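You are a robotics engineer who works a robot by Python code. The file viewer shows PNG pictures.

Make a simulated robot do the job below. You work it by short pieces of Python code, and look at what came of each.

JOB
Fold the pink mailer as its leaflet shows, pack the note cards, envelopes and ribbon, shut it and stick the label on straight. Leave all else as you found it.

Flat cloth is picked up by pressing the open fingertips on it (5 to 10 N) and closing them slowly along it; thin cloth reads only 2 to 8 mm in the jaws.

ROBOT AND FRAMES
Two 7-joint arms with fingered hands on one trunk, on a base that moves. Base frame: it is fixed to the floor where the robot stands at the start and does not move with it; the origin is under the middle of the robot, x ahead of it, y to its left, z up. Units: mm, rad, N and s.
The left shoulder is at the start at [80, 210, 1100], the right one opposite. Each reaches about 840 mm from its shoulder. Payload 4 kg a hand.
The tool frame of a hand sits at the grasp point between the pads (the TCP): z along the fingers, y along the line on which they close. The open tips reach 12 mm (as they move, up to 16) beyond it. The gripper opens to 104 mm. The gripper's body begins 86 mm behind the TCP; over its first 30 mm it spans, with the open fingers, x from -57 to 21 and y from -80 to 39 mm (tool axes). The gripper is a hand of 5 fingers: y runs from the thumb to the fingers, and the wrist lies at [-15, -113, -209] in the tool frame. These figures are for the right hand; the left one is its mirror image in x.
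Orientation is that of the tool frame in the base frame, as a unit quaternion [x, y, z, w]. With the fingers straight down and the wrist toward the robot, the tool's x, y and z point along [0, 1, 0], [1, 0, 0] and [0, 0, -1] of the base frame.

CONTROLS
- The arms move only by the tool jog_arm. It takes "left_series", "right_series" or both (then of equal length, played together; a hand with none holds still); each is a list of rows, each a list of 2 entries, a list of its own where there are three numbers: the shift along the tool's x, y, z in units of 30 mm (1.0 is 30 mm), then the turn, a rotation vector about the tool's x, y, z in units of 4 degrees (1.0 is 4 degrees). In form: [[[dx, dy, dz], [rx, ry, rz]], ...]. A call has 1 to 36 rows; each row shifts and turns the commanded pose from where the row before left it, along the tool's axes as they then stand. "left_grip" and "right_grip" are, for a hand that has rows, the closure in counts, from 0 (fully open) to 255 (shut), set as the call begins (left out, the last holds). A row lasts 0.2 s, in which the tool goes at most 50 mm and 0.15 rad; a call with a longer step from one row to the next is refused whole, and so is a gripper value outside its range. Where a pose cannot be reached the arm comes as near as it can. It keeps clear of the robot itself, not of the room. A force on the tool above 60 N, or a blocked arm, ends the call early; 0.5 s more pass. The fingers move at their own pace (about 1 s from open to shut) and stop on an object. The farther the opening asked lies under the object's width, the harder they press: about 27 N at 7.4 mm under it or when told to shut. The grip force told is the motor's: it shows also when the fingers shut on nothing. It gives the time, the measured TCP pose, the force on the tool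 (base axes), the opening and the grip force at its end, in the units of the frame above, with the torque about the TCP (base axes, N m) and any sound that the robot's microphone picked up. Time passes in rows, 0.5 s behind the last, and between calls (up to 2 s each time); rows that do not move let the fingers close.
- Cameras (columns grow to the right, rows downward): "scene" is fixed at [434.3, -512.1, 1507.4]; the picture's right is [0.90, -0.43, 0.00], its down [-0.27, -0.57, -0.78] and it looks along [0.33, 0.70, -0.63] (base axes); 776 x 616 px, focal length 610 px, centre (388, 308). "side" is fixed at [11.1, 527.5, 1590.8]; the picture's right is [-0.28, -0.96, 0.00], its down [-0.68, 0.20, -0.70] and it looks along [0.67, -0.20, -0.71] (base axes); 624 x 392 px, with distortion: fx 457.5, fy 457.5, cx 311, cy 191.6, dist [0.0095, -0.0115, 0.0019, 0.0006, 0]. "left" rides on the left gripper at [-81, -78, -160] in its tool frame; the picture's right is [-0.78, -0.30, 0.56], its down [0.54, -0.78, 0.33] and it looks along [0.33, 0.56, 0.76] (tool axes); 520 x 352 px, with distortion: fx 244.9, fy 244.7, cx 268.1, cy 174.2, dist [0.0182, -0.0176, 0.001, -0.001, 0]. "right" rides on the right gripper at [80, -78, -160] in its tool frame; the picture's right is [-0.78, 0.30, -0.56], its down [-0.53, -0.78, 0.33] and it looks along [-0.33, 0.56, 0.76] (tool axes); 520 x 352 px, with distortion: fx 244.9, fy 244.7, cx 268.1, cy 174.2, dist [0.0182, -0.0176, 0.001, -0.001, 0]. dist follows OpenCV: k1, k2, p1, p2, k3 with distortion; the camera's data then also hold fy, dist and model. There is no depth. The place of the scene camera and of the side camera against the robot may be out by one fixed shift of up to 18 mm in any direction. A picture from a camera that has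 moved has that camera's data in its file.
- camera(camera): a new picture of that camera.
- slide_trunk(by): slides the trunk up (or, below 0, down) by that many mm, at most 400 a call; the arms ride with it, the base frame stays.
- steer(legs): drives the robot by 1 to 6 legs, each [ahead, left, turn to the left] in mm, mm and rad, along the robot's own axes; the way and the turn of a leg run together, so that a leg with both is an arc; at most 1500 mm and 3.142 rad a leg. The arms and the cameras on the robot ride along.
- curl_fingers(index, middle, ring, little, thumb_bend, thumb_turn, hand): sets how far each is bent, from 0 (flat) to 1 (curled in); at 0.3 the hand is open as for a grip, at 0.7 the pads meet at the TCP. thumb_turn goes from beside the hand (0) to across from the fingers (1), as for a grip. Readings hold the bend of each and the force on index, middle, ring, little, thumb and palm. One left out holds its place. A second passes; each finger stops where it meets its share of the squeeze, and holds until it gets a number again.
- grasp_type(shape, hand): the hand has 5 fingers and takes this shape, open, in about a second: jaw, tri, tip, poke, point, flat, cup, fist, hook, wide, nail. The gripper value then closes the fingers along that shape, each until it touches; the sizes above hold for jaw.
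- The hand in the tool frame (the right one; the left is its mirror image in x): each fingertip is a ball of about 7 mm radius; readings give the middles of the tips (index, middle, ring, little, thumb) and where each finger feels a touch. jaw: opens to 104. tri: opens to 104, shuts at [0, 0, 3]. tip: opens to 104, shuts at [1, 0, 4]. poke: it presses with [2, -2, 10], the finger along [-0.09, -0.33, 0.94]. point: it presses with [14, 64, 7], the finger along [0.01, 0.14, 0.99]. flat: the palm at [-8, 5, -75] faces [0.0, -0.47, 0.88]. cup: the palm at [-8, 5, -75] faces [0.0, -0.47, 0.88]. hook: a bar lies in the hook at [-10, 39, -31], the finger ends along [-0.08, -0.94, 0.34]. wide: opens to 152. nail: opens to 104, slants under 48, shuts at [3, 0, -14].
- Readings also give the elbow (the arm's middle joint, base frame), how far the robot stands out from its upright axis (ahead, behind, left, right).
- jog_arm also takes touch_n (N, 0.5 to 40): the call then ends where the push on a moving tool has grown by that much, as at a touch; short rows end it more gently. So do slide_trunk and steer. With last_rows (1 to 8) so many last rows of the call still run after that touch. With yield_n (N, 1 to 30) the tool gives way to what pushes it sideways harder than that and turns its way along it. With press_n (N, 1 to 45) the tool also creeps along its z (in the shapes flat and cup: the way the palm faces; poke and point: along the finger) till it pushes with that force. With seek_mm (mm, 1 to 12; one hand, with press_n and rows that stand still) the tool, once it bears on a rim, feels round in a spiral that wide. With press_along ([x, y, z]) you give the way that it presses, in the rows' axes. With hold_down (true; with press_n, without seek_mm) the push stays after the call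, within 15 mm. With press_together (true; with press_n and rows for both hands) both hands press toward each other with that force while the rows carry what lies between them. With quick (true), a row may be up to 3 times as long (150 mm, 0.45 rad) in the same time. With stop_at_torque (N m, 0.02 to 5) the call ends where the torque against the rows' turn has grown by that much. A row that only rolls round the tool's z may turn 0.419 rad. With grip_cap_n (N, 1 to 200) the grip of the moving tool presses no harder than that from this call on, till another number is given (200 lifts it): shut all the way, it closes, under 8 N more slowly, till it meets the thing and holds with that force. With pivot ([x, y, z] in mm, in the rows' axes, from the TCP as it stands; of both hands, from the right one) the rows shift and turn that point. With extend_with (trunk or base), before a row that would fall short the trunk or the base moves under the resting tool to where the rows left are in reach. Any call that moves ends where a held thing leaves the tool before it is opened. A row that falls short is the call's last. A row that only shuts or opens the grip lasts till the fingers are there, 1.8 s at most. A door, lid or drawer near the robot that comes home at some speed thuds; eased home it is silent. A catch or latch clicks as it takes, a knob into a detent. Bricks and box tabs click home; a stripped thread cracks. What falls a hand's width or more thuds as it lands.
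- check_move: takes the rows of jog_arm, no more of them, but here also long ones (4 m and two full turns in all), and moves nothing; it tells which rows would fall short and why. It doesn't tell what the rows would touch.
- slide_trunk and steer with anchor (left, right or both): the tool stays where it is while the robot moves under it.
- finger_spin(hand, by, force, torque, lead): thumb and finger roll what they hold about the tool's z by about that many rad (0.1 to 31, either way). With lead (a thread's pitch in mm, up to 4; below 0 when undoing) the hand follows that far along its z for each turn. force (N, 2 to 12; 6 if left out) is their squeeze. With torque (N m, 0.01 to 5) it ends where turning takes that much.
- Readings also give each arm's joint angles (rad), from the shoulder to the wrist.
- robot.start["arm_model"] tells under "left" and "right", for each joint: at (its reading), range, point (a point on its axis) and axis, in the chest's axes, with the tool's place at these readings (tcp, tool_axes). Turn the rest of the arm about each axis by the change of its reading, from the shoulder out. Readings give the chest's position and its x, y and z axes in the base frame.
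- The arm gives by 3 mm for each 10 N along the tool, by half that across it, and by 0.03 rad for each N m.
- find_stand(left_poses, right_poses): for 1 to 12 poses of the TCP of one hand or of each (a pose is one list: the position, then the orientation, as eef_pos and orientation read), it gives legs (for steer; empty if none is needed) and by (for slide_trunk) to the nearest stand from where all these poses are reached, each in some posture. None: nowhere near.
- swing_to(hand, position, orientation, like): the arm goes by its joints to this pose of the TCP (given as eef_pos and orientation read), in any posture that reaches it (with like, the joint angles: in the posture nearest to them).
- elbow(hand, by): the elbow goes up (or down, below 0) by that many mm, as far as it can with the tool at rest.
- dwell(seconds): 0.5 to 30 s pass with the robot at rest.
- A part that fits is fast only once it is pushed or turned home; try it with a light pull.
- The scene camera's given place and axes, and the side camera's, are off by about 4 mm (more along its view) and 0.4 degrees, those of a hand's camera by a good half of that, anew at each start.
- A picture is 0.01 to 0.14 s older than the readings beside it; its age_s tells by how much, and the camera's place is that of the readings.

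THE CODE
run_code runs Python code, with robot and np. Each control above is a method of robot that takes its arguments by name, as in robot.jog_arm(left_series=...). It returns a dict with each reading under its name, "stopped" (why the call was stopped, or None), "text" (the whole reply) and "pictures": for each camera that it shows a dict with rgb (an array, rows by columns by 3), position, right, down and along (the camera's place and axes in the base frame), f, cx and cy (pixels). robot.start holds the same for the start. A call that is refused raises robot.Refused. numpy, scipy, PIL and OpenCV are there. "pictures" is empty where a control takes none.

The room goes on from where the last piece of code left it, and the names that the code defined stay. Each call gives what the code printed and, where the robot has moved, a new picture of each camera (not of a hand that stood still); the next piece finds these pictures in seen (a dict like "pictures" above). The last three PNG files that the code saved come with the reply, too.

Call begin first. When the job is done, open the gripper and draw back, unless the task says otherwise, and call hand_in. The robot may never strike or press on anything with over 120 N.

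Request:
begin()

```text
The code runs in /workdir/runs/start0.
t: 0.0
left_eef_pos: [337.8, 471.0, 962.0]
left_orientation: [0.707, 0.707, -0.001, 0.0]
left_contact_force: [-0.4, 0.1, 0.5]
left_ft_torque: [-0.01, -0.01, -0.02]
left_gripper_width: 103.8
left_finger_force: 0.0
left_shape: jaw
left_bend: [0.3, 0.3, 0.3, 0.3, 0.3, 0.97]
left_finger forces: [0.0, 0.0, 0.1, 0.0, 0.1, 0.1]
left_fingertips: [[-5.3, 58.2, 3.4], [11.0, 58.4, 3.8], [27.5, 59.8, 0.6], [42.7, 56.9, -19.1], [-0.1, -58.2, 2.4]]
left_joint angles: [1.475, 0.923, -0.463, 1.901, 1.098, -2.012, -0.236]
left_elbow: [94.3, 435.6, 902.9]
right_eef_pos: [423.6, 55.2, 969.4]
right_orientation: [0.708, 0.706, -0.001, 0.0]
right_contact_force: [-0.4, 0.8, -0.8]
right_ft_torque: [0.02, -0.01, -0.03]
right_gripper_width: 103.6
right_finger_force: 0.0
right_shape: jaw
right_bend: [0.3, 0.3, 0.3, 0.3, 0.3, 0.97]
right_finger forces: [0.0, 0.0, 0.1, 0.0, 0.0, 0.0]
right_fingertips: [[5.8, 58.1, 3.5], [-10.6, 59.2, 3.4], [-27.4, 59.1, -0.4], [-43.4, 57.3, -18.9], [0.5, -58.6, 2.0]]
right_joint angles: [-1.08, 0.949, 0.323, 1.778, -0.813, -2.012, 0.204]
right_elbow: [185.0, -2.5, 911.0]
trunk travel left (down, up): [-475.0, 365.0]
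robot x, y, heading: [0.3, 1.6, 0.001]
stands out: [500.0, 270.0, 533.0, 298.0]
chest position: [2.2, 1.7, 1099.8]
chest axes: [[1.0, 0.0, -0.0017], [0.0, 1.0, -0.0019], [0.0017, 0.0019, 1.0]]
at 0 s; pictures: scene, right, left, side
```

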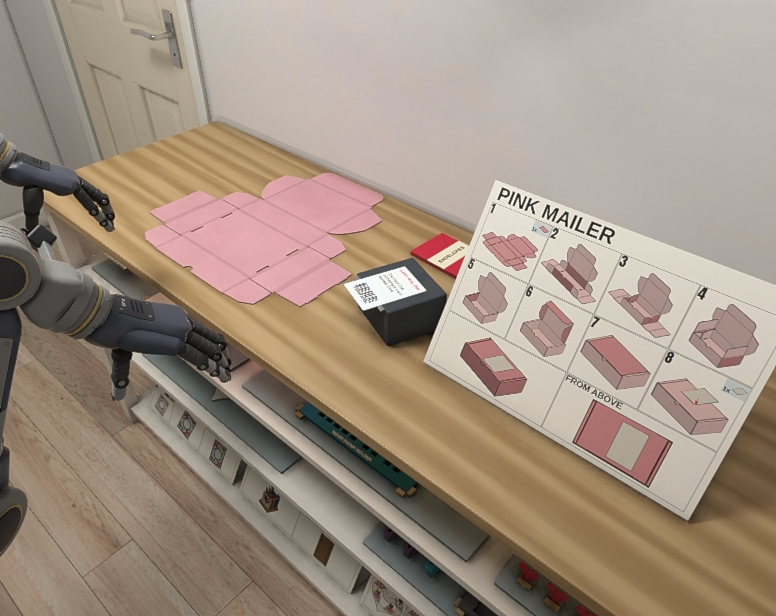

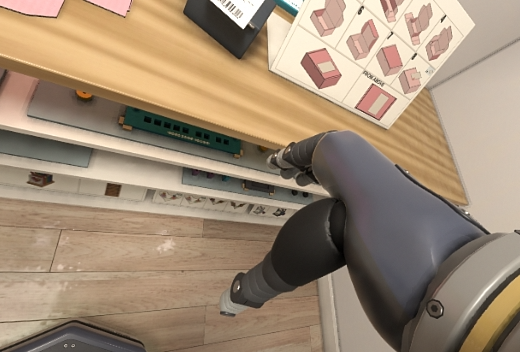

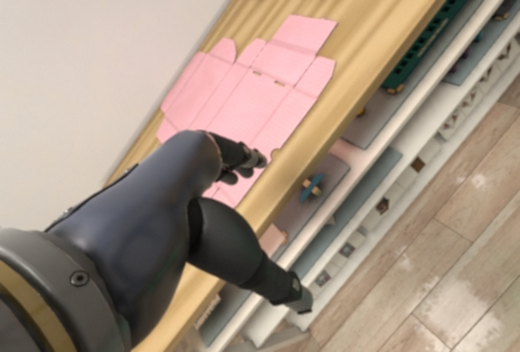

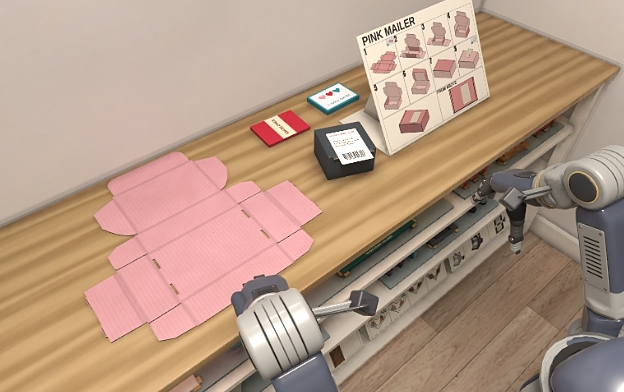

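```python
from PIL import Image
import cv2, os
P=robot.start['pictures']
for k,v in P.items():
    print(k, {a:(b if a!='rgb' else b.shape) for a,b in v.items()})
print(robot.start.keys())
print(robot.start['arm_model'])
def crop(img,x0,y0,x1,y1,s,name):
    im=Image.fromarray(img[y0:y1,x0:x1]).resize((int((x1-x0)*s),int((y1-y0)*s)),Image.LANCZOS)
    im.save(name)
crop(P['scene']['rgb'],420,170,776,530,3.5,'a.png')
crop(P['scene']['rgb'],130,150,480,360,4,'b.png')
crop(P['side']['rgb'],70,60,400,350,4,'c.png')
```

```text
scene {'position': array([ 434.3, -512.1, 1507.4]), 'right': array([ 0.9021, -0.4316,  0.    ]), 'down': array([-0.2725, -0.5697, -0.7754]), 'along': array([ 0.3346,  0.6995, -0.6315]), 'f': 610.4, 'cx': 388.0, 'cy': 308.0, 'age_s': 0.085, 'rgb': (616, 776, 3)}
right {'position': array([ 345.5,  136.2, 1131.2]), 'right': array([ 0.297 , -0.7749,  0.558 ]), 'down': array([-0.7769, -0.5359, -0.3306]), 'along': array([ 0.5553, -0.3353, -0.7612]), 'f': 244.9, 'cx': 268.1, 'cy': 174.2, 'fy': 244.7, 'dist': array([ 0.0182, -0.0176,  0.001 , -0.001 ,  0.    ]), 'model': 'radial', 'age_s': 0.038, 'rgb': (352, 520, 3)}
left {'position': array([ 260.3,  390.3, 1122.3]), 'right': array([-0.2959, -0.7768, -0.5559]), 'down': array([-0.7774,  0.534 , -0.3324]), 'along': array([ 0.5551,  0.3338, -0.7619]), 'f': 244.9, 'cx': 268.1, 'cy': 174.2, 'fy': 244.7, 'dist': array([ 0.0182, -0.0176,  0.001 , -0.001 ,  0.    ]), 'model': 'radial', 'age_s': 0.031, 'rgb': (352, 520, 3)}
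side {'position': array([  11.1,  527.5, 1590.8]), 'right': array([-0.2834, -0.959 ,  0.    ]), 'down': array([-0.6821,  0.2016, -0.7029]), 'along': array([ 0.6741, -0.1992, -0.7113]), 'f': 457.5, 'cx': 311.0, 'cy': 191.6, 'fy': 457.5, 'dist': array([ 0.0095, -0.0115,  0.0019,  0.0006,  0.    ]), 'model': 'radial', 'age_s': 0.063, 'rgb': (392, 624, 3)}
dict_keys(['stopped', 'text', 't', 'left_eef_pos', 'left_orientation', 'left_contact_force', 'left_ft_torque', 'left_gripper_width', 'left_finger_force', 'left_shape', 'left_bend', 'left_finger forces', 'left_fingertips', 'left_joint angles', 'left_elbow', 'right_eef_pos', 'right_orientation', 'right_contact_force', 'right_ft_torque', 'right_gripper_width', 'right_finger_force', 'right_shape', 'right_bend', 'right_finger forces', 'right_fingertips', 'right_joint angles', 'right_elbow', 'trunk travel left (down, up)', 'robot x, y, heading', 'stands out', 'chest position', 'chest axes', 'pictures', 'arm_model'])
{'left': {'at': [1.47411, 0.92345, -0.46234, 1.90066, 1.09729, -2.01236, -0.23579], 'range': [[-1.8675, 1.8675], [-1.15192, 2.16421], [-2.56563, 2.56563], [0.03491, 2.56563], [-2.86234, 2.86234], [-2.00713, 2.00713], [-3.00197, 3.00197]], 'point': [[78.0, 207.7, 70.6], [78.1, 207.9, 0.6], [85.2, 279.4, -53.5], [91.7, 436.5, -194.1], [129.5, 438.3, -103.7], [219.8, 480.9, 74.2], [262.1, 481.1, 18.4]], 'axis': [[-0.0017, -0.0019, 1.0], [0.9953, -0.0966, 0.0015], [-0.0781, -0.7951, 0.6014], [0.8655, -0.3535, -0.355], [-0.4429, -0.2087, -0.872], [0.1863, -0.9727, 0.1382], [-0.6036, -0.0023, 0.7973]], 'slides': [False, False, False, False, False, False, False], 'tcp': [333.8, 466.5, -134.8], 'tool_axes': [[0.0, 1.0, 0.0029], [1.0, 0.0, 0.0022], [0.0022, 0.0029, -1.0]]}, 'right': {'at': [-1.08018, 0.94859, 0.32219, 1.77849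, -0.81263, -2.01219, 0.2049], 'range': [[-1.8675, 1.8675], [-1.15192, 2.16421], [-2.56563, 2.56563], [0.03491, 2.56563], [-2.86234, 2.86234], [-2.00713, 2.00713], [-3.00197, 3.00197]], 'point': [[78.0, -212.3, 69.8], [78.1, -212.1, -0.2], [112.7, -147.5, -52.4], [182.5, -3.5, -189.9], [215.8, -1.5, -97.6], [307.1, 35.6, 81.0], [349.4, 35.7, 25.2]], 'axis': [[0.0017, 0.0019, -1.0], [0.882, -0.4712, 0.0006], [0.3839, 0.7179, -0.5808], [0.7501, -0.6092, -0.2572], [0.4478, 0.1817, 0.8755], [0.1625, -0.9794, 0.1201], [0.6037, 0.0023, -0.7972]], 'slides': [False, False, False, False, False, False, False], 'tcp': [421.1, 51.2, -128.0], 'tool_axes': [[-0.0002, 1.0, 0.0028], [1.0, 0.0002, 0.0023], [0.0023, 0.0028, -1.0]]}}
at 0 s; pictures: a.png, b.png, c.png
```

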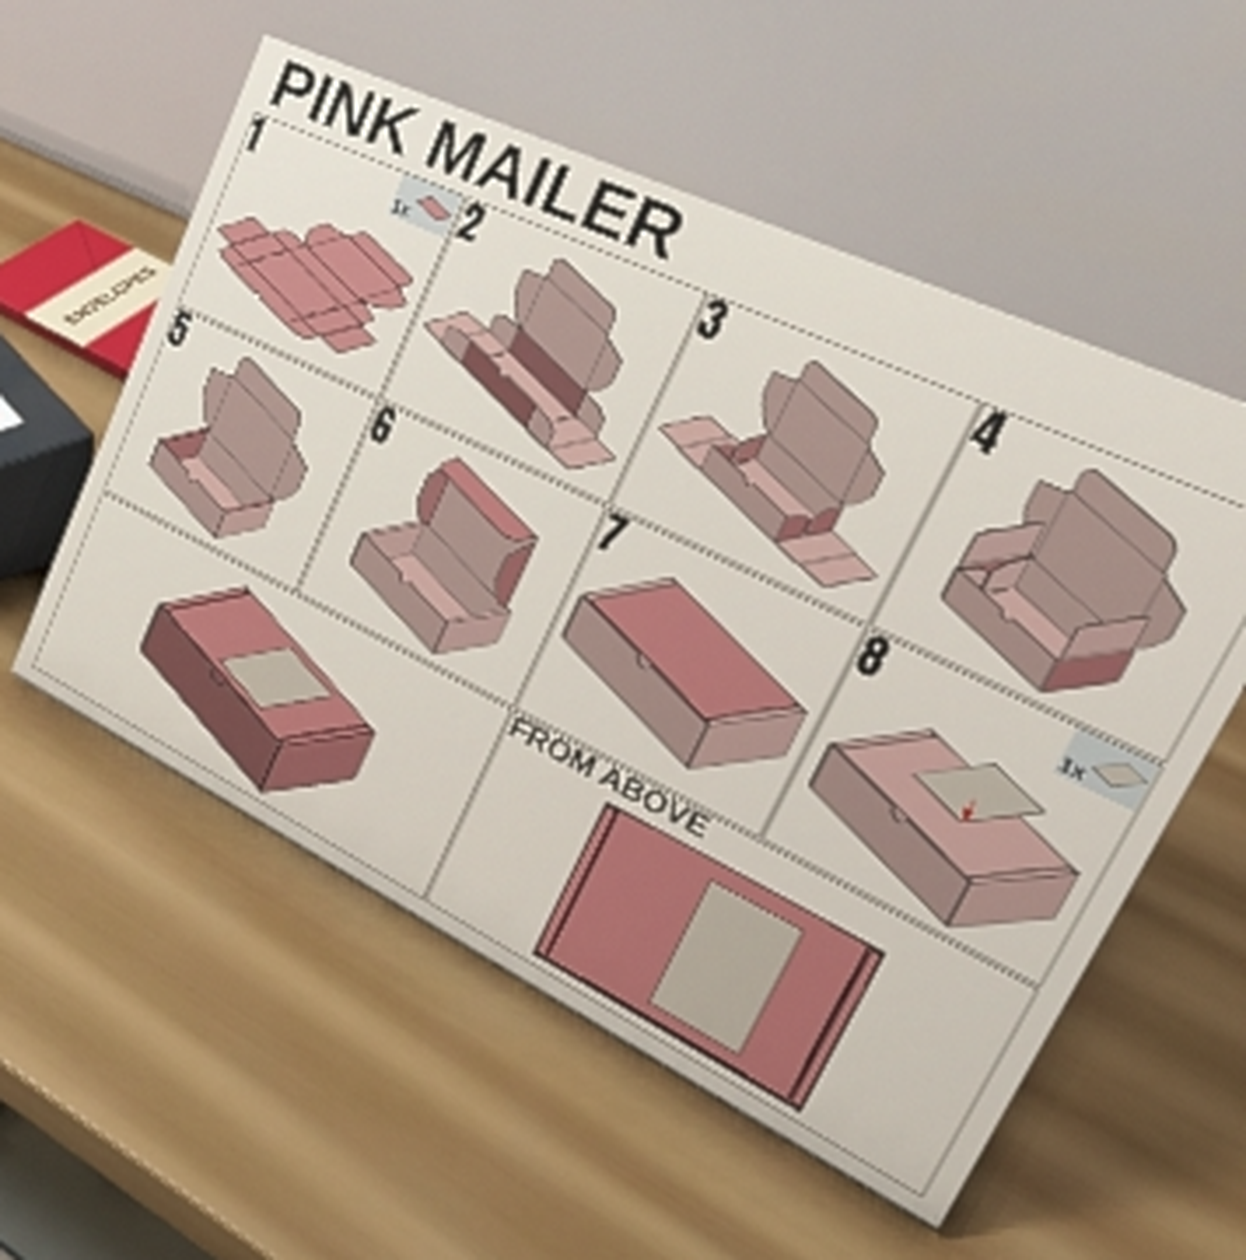

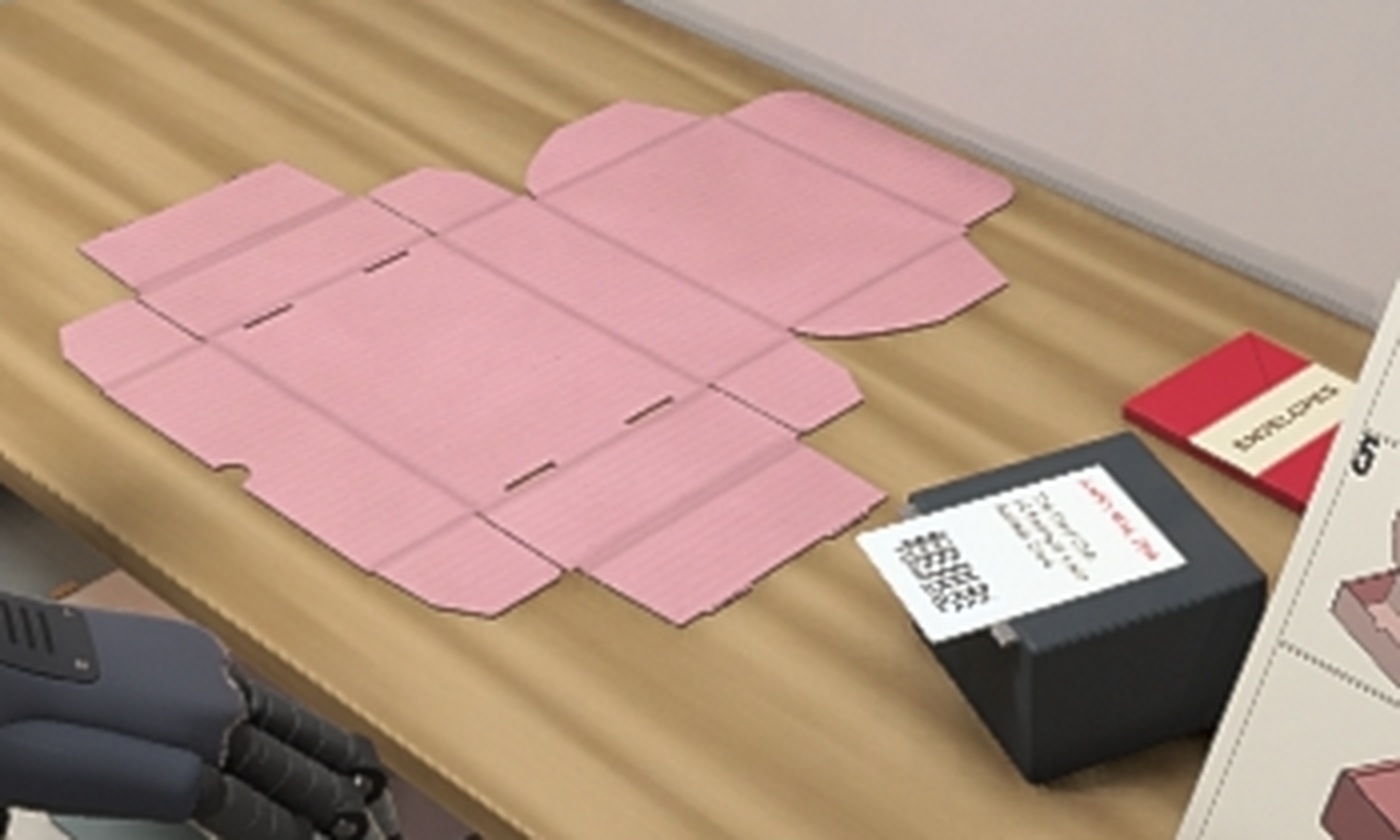

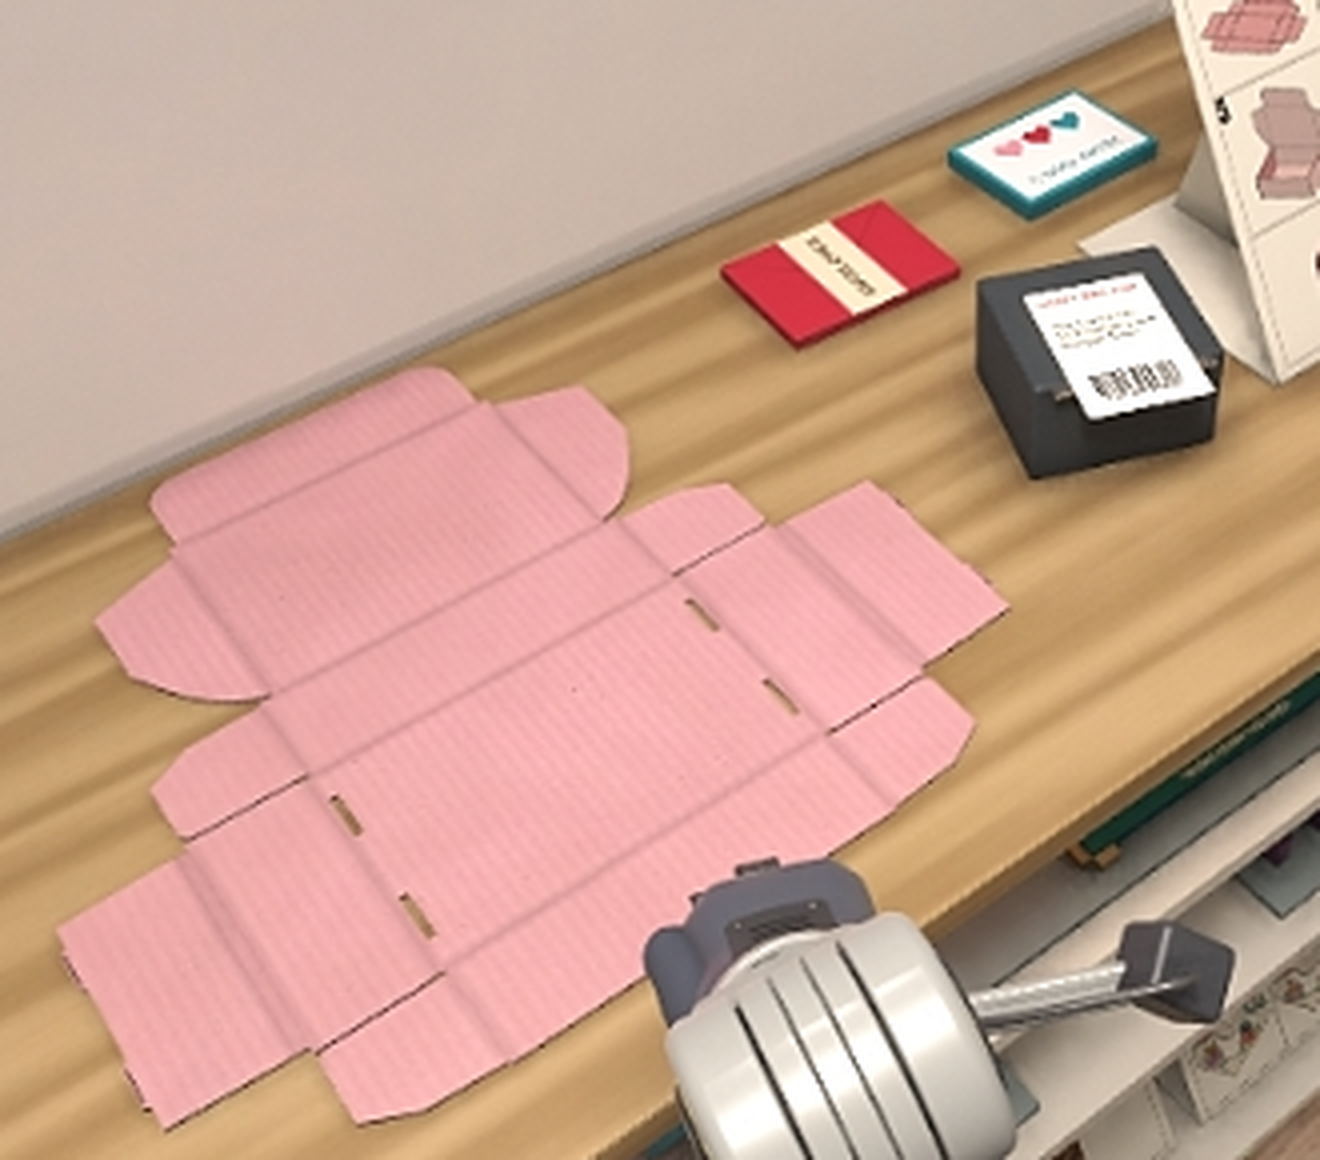

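```python
from scipy.spatial.transform import Rotation as Rot
def camK(c):
    return np.array([[c['f'],0,c['cx']],[0,c.get('fy',c['f']),c['cy']],[0,0,1.]]), np.array(c.get('dist',np.zeros(5)),float)
def camR(c):
    M=np.array([c['right'],c['down'],c['along']],float)
    u,s,vt=np.linalg.svd(M); return u@vt
def ray(c,uv):
    K,d=camK(c)
    p=cv2.undistortPoints(np.array([[uv]],float),K,d)[0,0]
    v=camR(c).T@np.array([p[0],p[1],1.]); return np.array(c['position'],float), v/np.linalg.norm(v)
def proj(c,X):
    K,d=camK(c); X=np.atleast_2d(np.array(X,float))
    Y=(X-c['position'])@camR(c).T
    return cv2.projectPoints(Y,np.zeros(3),np.zeros(3),K,d)[0][:,0]
def onz(c,uv,z):
    o,v=ray(c,uv); return o+v*(z-o[2])/v[2]
def tri(*obs):
    A=np.zeros((3,3));b=np.zeros(3);rs=[]
    for c,uv in obs:
        o,v=ray(c,uv);M=np.eye(3)-np.outer(v,v);A+=M;b+=M@o;rs.append((o,M))
    X=np.linalg.solve(A,b)
    return X,[float(np.linalg.norm(M@(X-o))) for o,M in rs]
np.set_printoptions(precision=1,suppress=True,linewidth=160)
sb=lambda x,y:(130+x/4-0.5,150+y/4-0.5)
sc=lambda x,y:(70+x/4-0.5,60+y/4-0.5)
pairs={'base FL':((205,341),(443,971)),'base BL':((436,235),(308,776)),'base FR':((478,513),(829,733)),'base BR':((709,384),(674,575)),
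'Ltip F':((79,247),(166,1128)),'Ltip B':((279,162),(57,932)),'Rtip F':((681,627),(1010,606)),'Rtip B':((887,495),(868,480)),
'lidL':((534,197),(270,696)),'lidR':((790,330),(604,521)),'lid far R':((965,233),(490,402)),'lid far L':((716,118),(175,551)),
'label FL':((856,538),(1088,419)),'label FR':((933,643),(1217,392)),'label BR':((1187,563),(1141,274)),'env':((1123,410),(799,345))}
for k,(a,b) in pairs.items():
    X,e=tri((P['scene'],sb(*a)),(P['side'],sc(*b))); print(k,X,np.round(e,1))
crop(P['side']['rgb'],280,0,520,200,5,'a.png')
crop(P['right']['rgb'],160,0,520,160,4,'b.png')
```

```text
base FL [513.2 631.8 836.2] [3.3 3.3]
base BL [647.8 687.9 835.6] [3.2 3.2]
base FR [598.8 426.6 835.9] [3.3 3.3]
base BR [733.  484.2 835.8] [3.7 3.7]
Ltip F [469.2 754.7 837. ] [2.5 2.5]
Ltip B [587.5 805.7 836.4] [2.5 2.5]
Rtip F [657.6 308.9 834.1] [4.2 4.2]
Rtip B [777.2 360.  835. ] [4.1 4.1]
lidL [707.9 705.1 835.8] [2.9 2.9]
lidR [788.2 515.7 834.7] [3.7 3.7]
lid far R [911.2 567.9 835. ] [4.3 4.3]
lid far L [833.6 754.3 834.8] [3.9 3.9]
label FL [718.  245.9 905.9] [3.8 3.8]
label FR [718.6 168.7 906.6] [3.6 3.6]
label BR [832.8 172.2 906.2] [4. 4.]
env [908.1 372.3 837.7] [4. 4.]
at 0 s; pictures: a.png, b.png
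```

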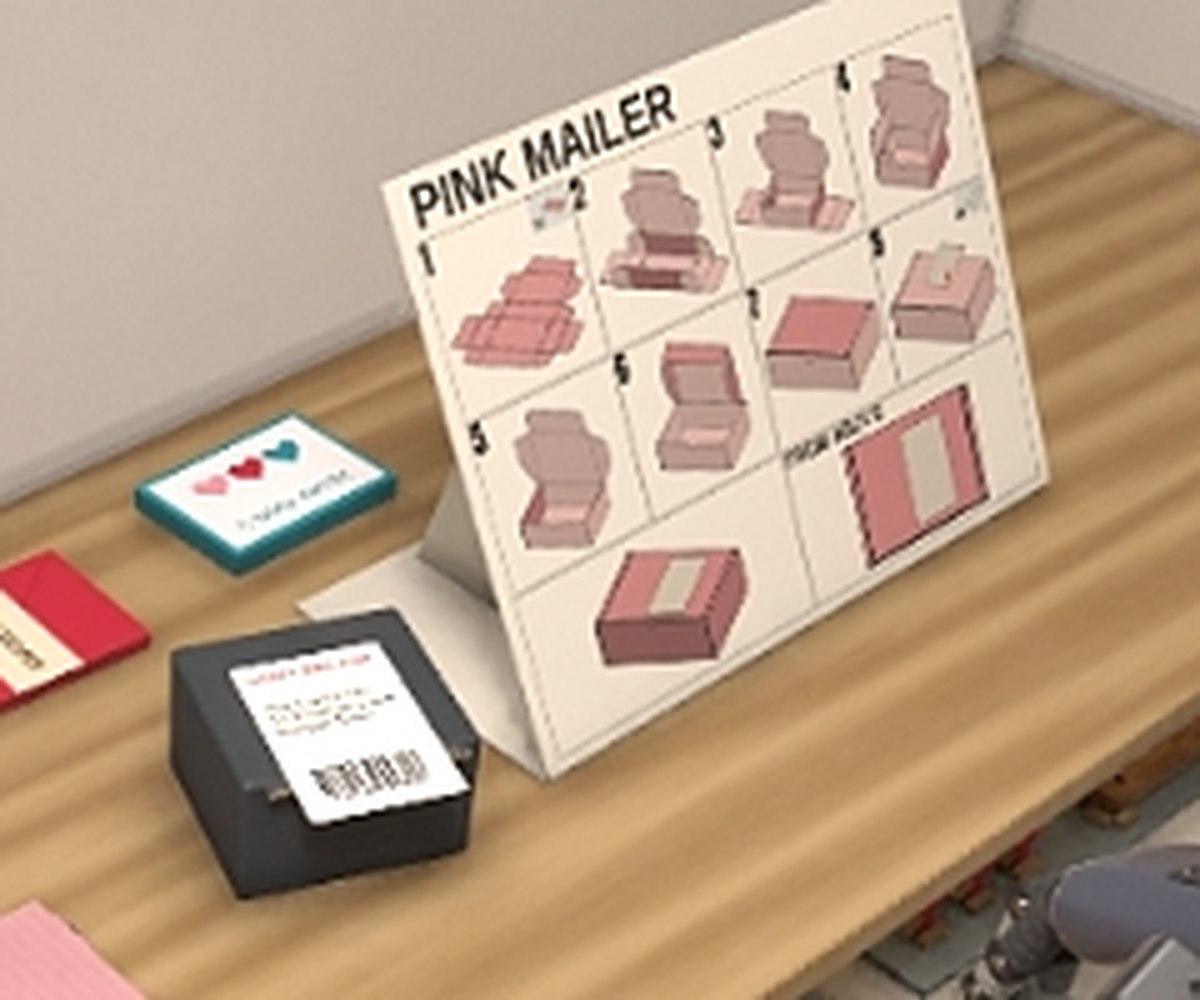

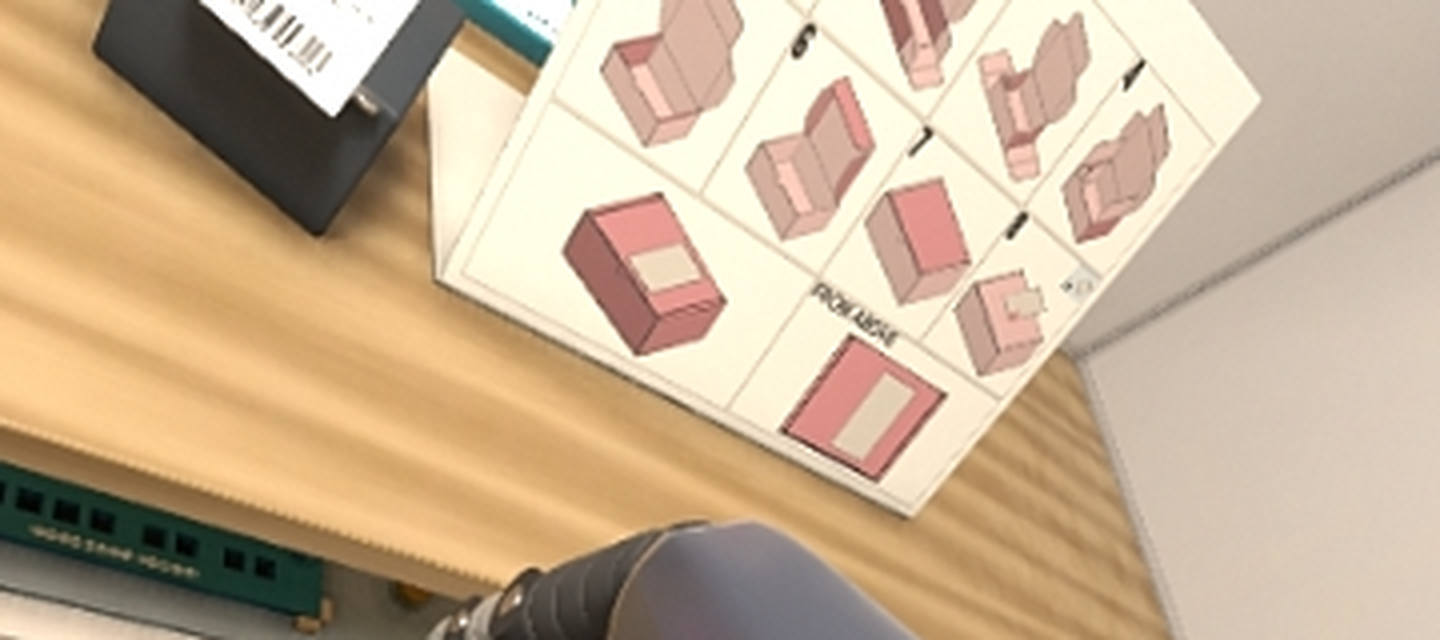

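```python
def topview(c,z,x0,x1,y0,y1,s=1.0,O=np.zeros(2),ang=0.):
    # image: up=+x', left=+y'
    xs=np.arange(x1,x0,-1/s); ys=np.arange(y1,y0,-1/s)
    Xg,Yg=np.meshgrid(xs,ys,indexing='ij')
    ca,sa=np.cos(ang),np.sin(ang)
    W=np.stack([O[0]+ca*Xg-sa*Yg,O[1]+sa*Xg+ca*Yg,np.full_like(Xg,z)],-1).reshape(-1,3)
    K,d=camK(c); Y=(W-c['position'])@camR(c).T
    zz=np.maximum(Y[:,2],1e-3); x=Y[:,0]/zz;y=Y[:,1]/zz;r2=x*x+y*y
    f=1+d[0]*r2+d[1]*r2*r2
    xd=x*f+2*d[2]*x*y+d[3]*(r2+2*x*x); yd=y*f+d[2]*(r2+2*y*y)+2*d[3]*x*y
    u=(K[0,0]*xd+K[0,2]); v=(K[1,1]*yd+K[1,2]); u[(r2>2.5)|(Y[:,2]<1)]=-10
    return cv2.remap(c['rgb'],u.reshape(Xg.shape).astype(np.float32),v.reshape(Xg.shape).astype(np.float32),cv2.INTER_CUBIC)
def grid(im,x0,x1,y0,y1,s,step=100,alpha=0.5):
    o=im.copy()
    for x in np.arange(np.ceil(x0/step)*step,x1,step):
        r=int((x1-x)*s); cv2.line(o,(0,r),(o.shape[1],r),(0,0,255),1)
    for y in np.arange(np.ceil(y0/step)*step,y1,step):
        q=int((y1-y)*s); cv2.line(o,(q,0),(q,o.shape[0]),(0,0,255),1)
    o=cv2.addWeighted(o,alpha,im,1-alpha,0)
    for x in np.arange(np.ceil(x0/step)*step,x1,step):
        r=int((x1-x)*s); cv2.putText(o,str(int(x)),(2,r-2),0,0.45,(0,0,0),1,cv2.LINE_AA)
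    for y in np.arange(np.ceil(y0/step)*step,y1,step):
        q=int((y1-y)*s); cv2.putText(o,str(int(y)),(q+2,12),0,0.45,(0,0,0),1,cv2.LINE_AA)
    return o
def save(im,n): Image.fromarray(im).save(n)
a=(200,1400,-700,1300)
save(grid(topview(P['side'],835,*a,0.7),*a,0.7),'a.png')
save(grid(topview(P['scene'],835,*a,0.7),*a,0.7),'b.png')
# leaflet
src=np.float32([[496,180],[776+18,287],[689,520],[424,362]])
f=lambda x,y:(420+x/3.5-0.5,170+y/3.5-0.5)
src=np.float32([f(256,115),f(1163,762),f(925,1196),f(33,668)])
# use known grid corners: TL, right of row2 top (1/3 height), BR, BL
src=np.float32([f(256,115),f(978,402),f(925,1196),f(33,668)])
dst=np.float32([[40,100],[40+1050,100],[1440,1090],[40,1090]])
H=cv2.getPerspectiveTransform(src,dst)
save(cv2.warpPerspective(P['scene']['rgb'],H,(1480,1120),flags=cv2.INTER_CUBIC),'c.png')
```

```text
at 0 s; pictures: a.png, b.png, c.png
```

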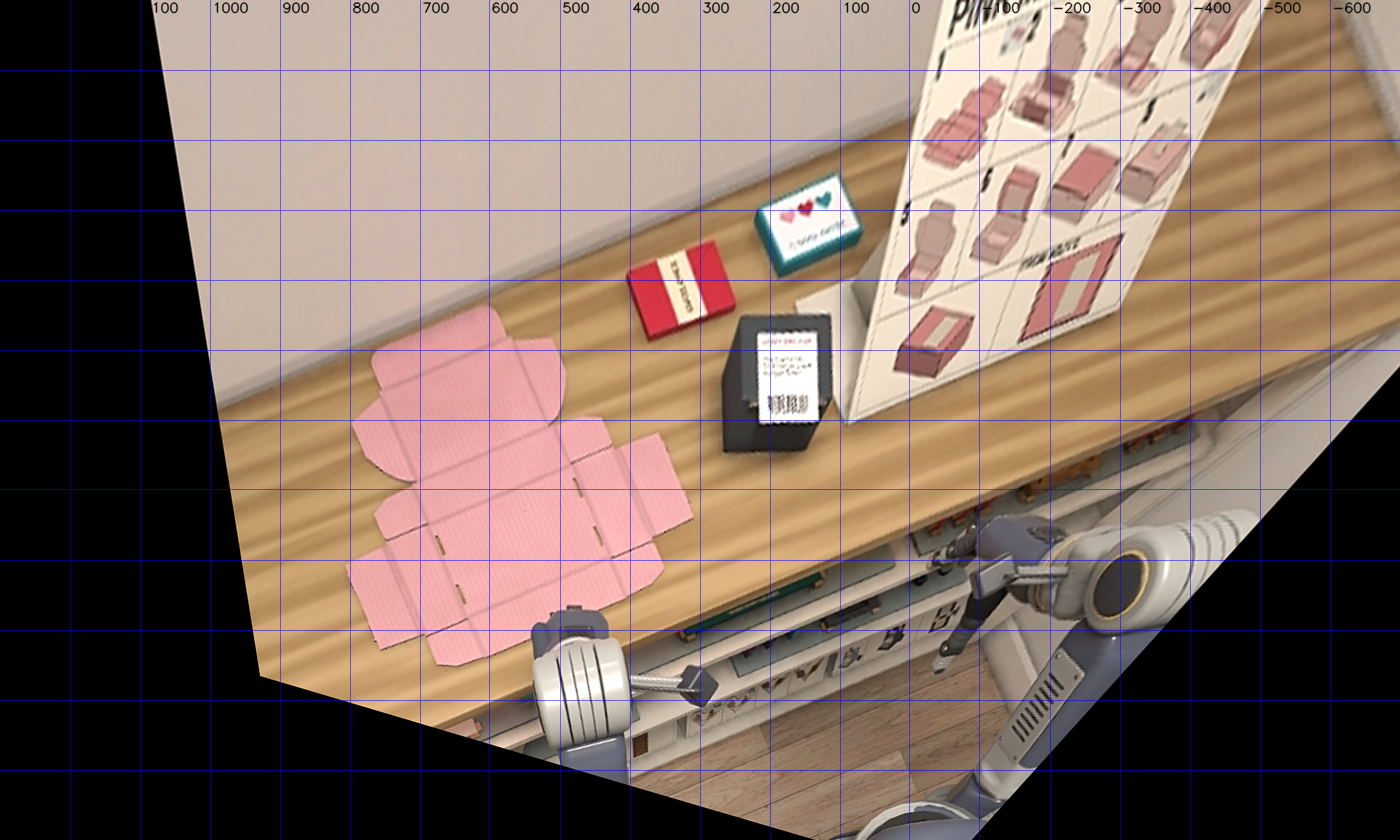

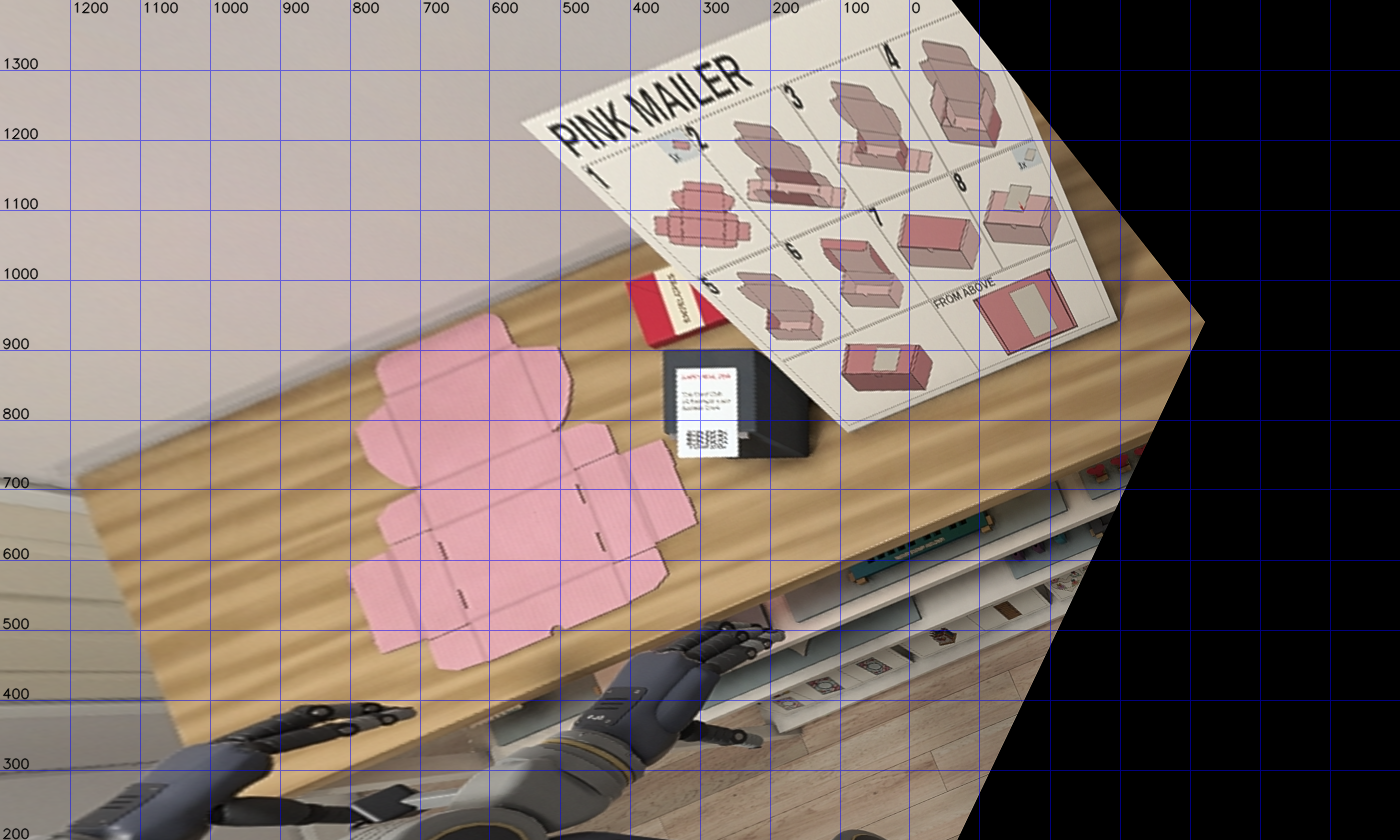

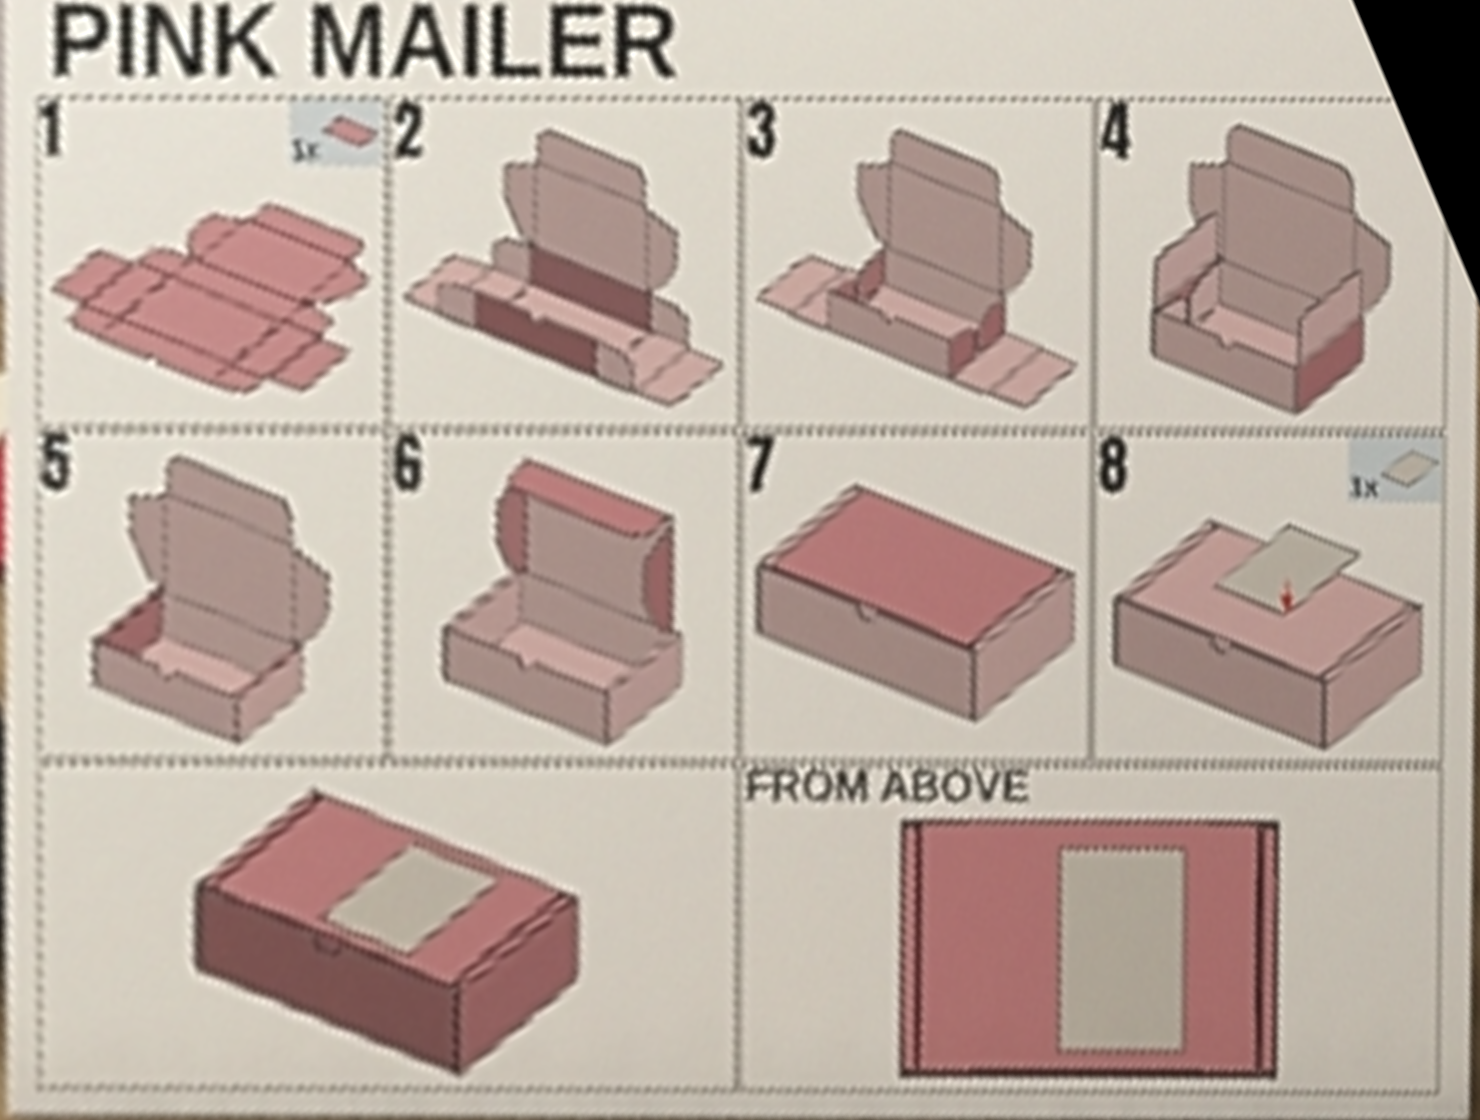

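```python
import time
AM=robot.start['arm_model']
def fk_chest(h,q,full=False):
    m=AM[h]; R=np.eye(3); t=np.zeros(3); pts=[];axs=[]
    for i in range(7):
        p=R@np.array(m['point'][i])+t; a=R@np.array(m['axis'][i]); a/=np.linalg.norm(a)
        pts.append(p);axs.append(a)
        Ri=Rot.from_rotvec(a*(q[i]-m['at'][i])).as_matrix()
        R=Ri@R; t=Ri@(t-p)+p
    pos=R@np.array(m['tcp'])+t; Rt=R@np.array(m['tool_axes']).T
    return (pos,Rt,np.array(pts),np.array(axs)) if full else (pos,Rt)
S=dict(robot.start)
def upd(r):
    for k,v in r.items():
        if k!='pictures': S[k]=v
    return r
def chest(): return np.array(S['chest position']),np.array(S['chest axes']).T
def fk(h,q,ch=None):
    c,Rc=ch or chest(); p,R=fk_chest(h,q); return c+Rc@p,Rc@R
for h in('left','right'):
    print(fk(h,S[h+'_joint angles'])[0],S[h+'_eef_pos'])
    p,R,pts,axs=fk_chest(h,np.zeros(7),True); print(p,R.round(2),pts,np.round(axs*100),sep='\n')
r=upd(robot.slide_trunk(by=200)); print(r['text'])
for sh in ['poke','point','flat','nail','tip','hook','jaw']:
    r=upd(robot.grasp_type(shape=sh,hand='right')); print(sh,r['right_bend'],r['right_fingertips'],r['right_gripper_width'])
```

```text
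[335.7 467.9 963.4] [337.8, 471.0, 962.0]
[  44.4  194.4 -834.8]
[[ 0.   0.8 -0.6]
 [ 1.   0.   0. ]
 [ 0.  -0.6 -0.8]]
[[  78.   207.7   70.6]
 [  78.2  207.9    0.6]
 [  78.3  208.   -89.3]
 [  58.7  208.3 -299.4]
 [  78.8  208.5 -395.3]
 [  79.2  209.  -599.3]
 [  79.4  209.1 -669.3]]
[[  -0.   -0.  100.]
 [  -0. -100.   -0.]
 [  -0.   -0.  100.]
 [  -0. -100.   -0.]
 [  -0.   -0.  100.]
 [  -0. -100.   -0.]
 [  -0.   -0.  100.]]
[423.3  52.5 971. ] [423.6, 55.2, 969.4]
[  44.3 -195.6 -835.8]
[[ 0.   0.8 -0.6]
 [ 1.   0.   0. ]
 [ 0.  -0.6 -0.8]]
[[  78.  -212.3   69.8]
 [  78.2 -212.1   -0.2]
 [  78.4 -212.   -90.2]
 [  58.7 -211.6 -300.2]
 [  78.8 -211.4 -396.3]
 [  79.2 -211.  -600.3]
 [  79.4 -210.9 -670.3]]
[[   0.    0. -100.]
 [  -0. -100.   -0.]
 [   0.    0. -100.]
 [  -0. -100.   -0.]
 [   0.    0. -100.]
 [  -0. -100.   -0.]
 [   0.    0. -100.]]
t: 3.0
left_eef_pos: [337.5, 471.2, 1161.5]
left_orientation: [0.707, 0.707, -0.002, 0.0]
left_contact_force: [0.4, -1.0, 0.1]
left_ft_torque: [0.01, 0.02, 0.0]
left_gripper_width: 103.8
left_finger_force: 0.1
left_shape: jaw
left_bend: [0.3, 0.3, 0.3, 0.3, 0.3, 0.97]
left_finger forces: [0.1, 0.1, 0.1, 0.0, 0.0, 0.0]
left_fingertips: [[-5.3, 58.2, 3.4], [11.0, 58.4, 3.8], [27.5, 59.8, 0.6], [42.7, 56.9, -19.1], [-0.1, -58.2, 2.4]]
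left_joint angles: [1.471, 0.927, -0.461, 1.899, 1.098, -2.014, -0.234]
left_elbow: [94.2, 440.4, 1104.0]
right_eef_pos: [424.8, 54.7, 1169.6]
right_orientation: [0.708, 0.706, -0.003, 0.0]
right_contact_force: [0.0, -0.3, 0.1]
right_ft_torque: [-0.02, -0.04, -0.01]
right_gripper_width: 103.6
right_finger_force: 0.1
right_shape: jaw
right_bend: [0.3, 0.3, 0.3, 0.3, 0.3, 0.97]
right_finger forces: [0.0, 0.0, 0.0, 0.0, 0.1, 0.0]
right_fingertips: [[5.8, 58.1, 3.5], [-10.6, 59.2, 3.4], [-27.4, 59.1, -0.4], [-43.4, 57.3, -18.9], [0.5, -58.6, 2.0]]
right_joint angles: [-1.08, 0.951, 0.323, 1.775, -0.815, -2.012, 0.204]
right_elbow: [183.0, -1.5, 1109.4]
trunk travel left (down, up): [-675.0, 165.0]
robot x, y, heading: [0.3, 1.6, 0.001]
stands out: [501.0, 270.0, 534.0, 297.0]
chest position: [2.4, 2.9, 1299.6]
chest axes: [[1.0, 0.0, -0.0019], [0.0, 1.0, -0.0021], [0.0019, 0.0021, 1.0]]
poke [0.69, 0.92, 0.94, 0.92, 1.0, 0.94] [[2.3, 5.2, 3.7], [-9.9, -3.2, -44.8], [-25.4, -6.5, -52.9], [-38.2, -8.6, -55.1], [11.2, 1.5, -39.0]] 0.2
point [0.27, 0.96, 0.96, 0.96, 1.0, 0.56] [[13.9, 64.5, -0.5], [-9.6, -8.5, -52.2], [-25.0, -10.4, -56.4], [-38.4, -10.9, -60.6], [18.4, 33.2, -27.5]] 0.2
flat [0.03, 0.06, 0.08, 0.15, 0.34, 0.25] [[11.8, 93.5, -21.0], [-11.7, 97.9, -12.4], [-31.8, 89.1, -15.7], [-55.2, 66.8, -28.7], [42.9, 55.0, -47.7]] 95.9
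nail [0.3, 0.9, 0.92, 0.93, 0.32, 0.91] [[1.3, 58.8, 1.8], [-10.3, -3.1, -42.2], [-24.8, -6.1, -49.4], [-37.3, -9.5, -56.6], [9.3, -51.4, 4.0]] 94.6
tip [0.31, 0.93, 0.95, 0.96, 0.35, 0.97] [[-0.3, 57.7, 1.6], [-9.4, -3.9, -47.3], [-25.4, -7.7, -54.7], [-35.4, -8.6, -60.7], [-0.1, -59.3, 0.7]] 91.1
hook [0.57, 0.49, 0.54, 0.65, 0.34, 0.15] [[7.8, 35.6, -14.9], [-9.7, 39.3, -9.0], [-28.2, 32.9, -14.1], [-46.4, 23.3, -29.0], [49.8, 49.2, -41.1]] 39.9
jaw [0.33, 0.31, 0.32, 0.31, 0.32, 0.9] [[5.4, 55.8, 3.0], [-11.3, 58.5, 2.9], [-27.2, 57.4, 0.3], [-43.6, 56.7, -19.0], [5.6, -55.4, 2.6]] 95.5
at 12 s; pictures: scene, right, left, side
```

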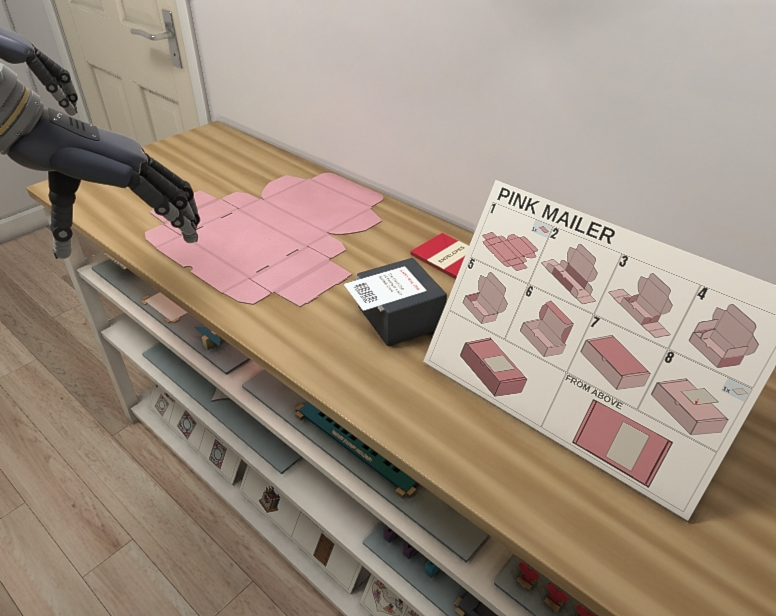

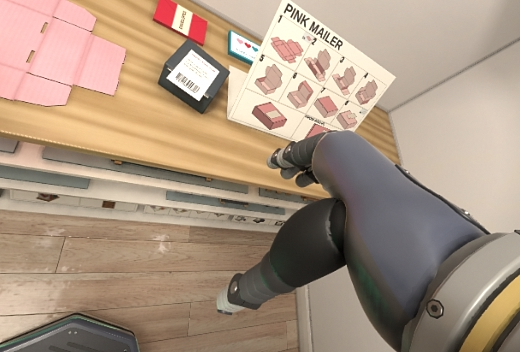

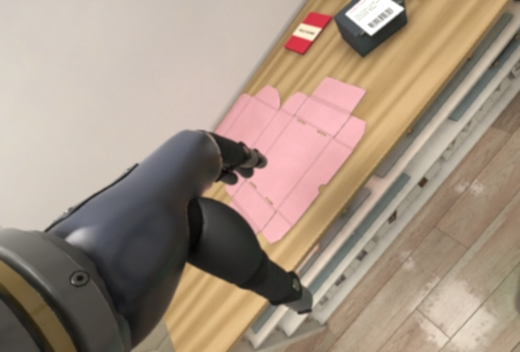

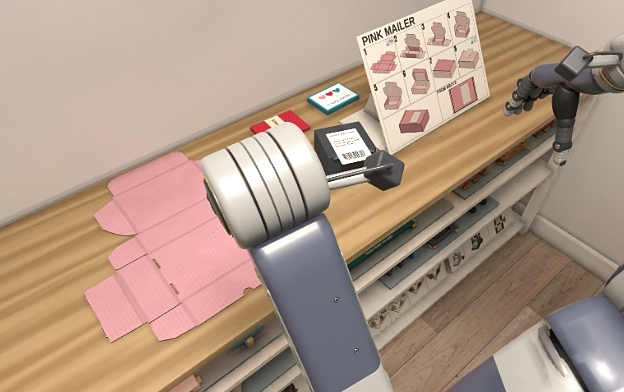

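```python
np.set_printoptions(precision=2,suppress=True,linewidth=160)
# table edge
for cam,pts in (('scene',[(27,188),(250,357),(590,612)]),('side',[(140,391),(400,215),(618,70)])):
    print([onz(seen[cam],p,835) for p in pts])
print('base front',onz(seen['right'],(75,313),250),onz(seen['right'],(135,337),250),onz(seen['right'],(75,313),100))
TH=np.radians(22.4); O=np.array([623.2,557.6,0.])
RT=Rot.from_rotvec([0,0,TH]).as_matrix()
def W(p): return O+RT@np.array(p,float)      # table frame -> base
def T(p): return RT.T@(np.array(p,float)-O)  # base -> table frame
def pose(h):
    return T(S[h+'_eef_pos']), RT.T@Rot.from_quat(S[h+'_orientation']).as_matrix()
def force(h): return RT.T@np.array(S[h+'_contact_force'])
def tips(h):
    p,R=pose(h); return p+np.array(S[h+'_fingertips'])@R.T
def status(hs=('left','right')):
    for h in hs:
        p,R=pose(h); print(h,'p',p.round(1),'z',R[:,2],'y',R[:,1],'F',force(h).round(1),'ff',S[h+'_finger forces'],'w',S[h+'_gripper_width'],'q',np.round(S[h+'_joint angles'],2))
    print('t',S['t'],'stopped',S.get('stopped'))
tgt=W([-600,0,0]); d=RT.T@(tgt-np.array([0.3,1.6,0]))
r=upd(robot.steer(legs=[[0,0,TH],[d[0],d[1],0]])); print(r['text'])
status()
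```

```text
[array([230.33, 985.07, 835.  ]), array([539.75, 216.09, 835.  ]), array([ 762.96, -331.76,  835.  ])]
[array([370.89, 710.3 , 835.  ]), array([602.06, 147.86, 835.  ]), array([ 971.56, -763.35,  835.  ])]
base front [253.59 112.69 250.  ] [244.23 -92.75 250.  ] [240.82 109.53 100.  ]
t: 15.9
left_eef_pos: [197.7, 895.9, 1161.6]
left_orientation: [0.555, 0.832, -0.002, 0.001]
left_contact_force: [-0.6, 0.1, -0.2]
left_ft_torque: [-0.02, 0.0, 0.02]
left_gripper_width: 103.8
left_finger_force: 0.0
left_shape: jaw
left_bend: [0.3, 0.3, 0.3, 0.3, 0.3, 0.97]
left_finger forces: [0.0, 0.0, 0.1, 0.0, 0.1, 0.1]
left_fingertips: [[-5.3, 58.2, 3.4], [11.0, 58.4, 3.8], [27.5, 59.8, 0.6], [42.7, 56.9, -19.1], [-0.1, -58.2, 2.4]]
left_joint angles: [1.471, 0.927, -0.459, 1.897, 1.1, -2.016, -0.234]
left_elbow: [-16.5, 772.8, 1104.8]
right_eef_pos: [438.1, 547.0, 1169.7]
right_orientation: [0.555, 0.832, -0.002, 0.001]
right_contact_force: [0.4, 0.4, 0.3]
right_ft_torque: [-0.01, 0.02, 0.0]
right_gripper_width: 98.2
right_finger_force: 0.1
right_shape: jaw
right_bend: [0.3, 0.3, 0.3, 0.32, 0.34, 0.97]
right_finger forces: [0.1, 0.0, 0.0, 0.0, 0.0, 0.1]
right_fingertips: [[6.4, 59.4, 2.7], [-11.2, 58.5, 3.6], [-26.6, 59.4, -0.3], [-42.3, 55.4, -18.1], [-0.1, -58.8, 2.0]]
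right_joint angles: [-1.08, 0.955, 0.321, 1.775, -0.817, -2.016, 0.202]
right_elbow: [237.2, 404.7, 1109.7]
trunk travel left (down, up): [-674.0, 166.0]
robot x, y, heading: [65.9, 329.8, 0.399]
stands out: [502.0, 270.0, 535.0, 296.0]
chest position: [67.5, 334.1, 1298.8]
chest axes: [[0.9232, 0.3844, -0.0023], [-0.3844, 0.9232, -0.003], [0.001, 0.0036, 1.0]]
left p [-264.5  474.9 1161.6] z [-0. -0. -1.] y [ 1.  0. -0.] F [-0.5  0.3 -0.2] ff [0.0, 0.0, 0.1, 0.0, 0.1, 0.1] w 103.8 q [ 1.47  0.93 -0.46  1.9   1.1  -2.02 -0.23]
right p [-175.2   60.7 1169.7] z [-0. -0. -1.] y [ 1.  0. -0.] F [0.5 0.2 0.3] ff [0.1, 0.0, 0.0, 0.0, 0.0, 0.1] w 98.2 q [-1.08  0.96  0.32  1.78 -0.82 -2.02  0.2 ]
t 15.9 stopped None
at 16 s; pictures: scene, right, left, side
```

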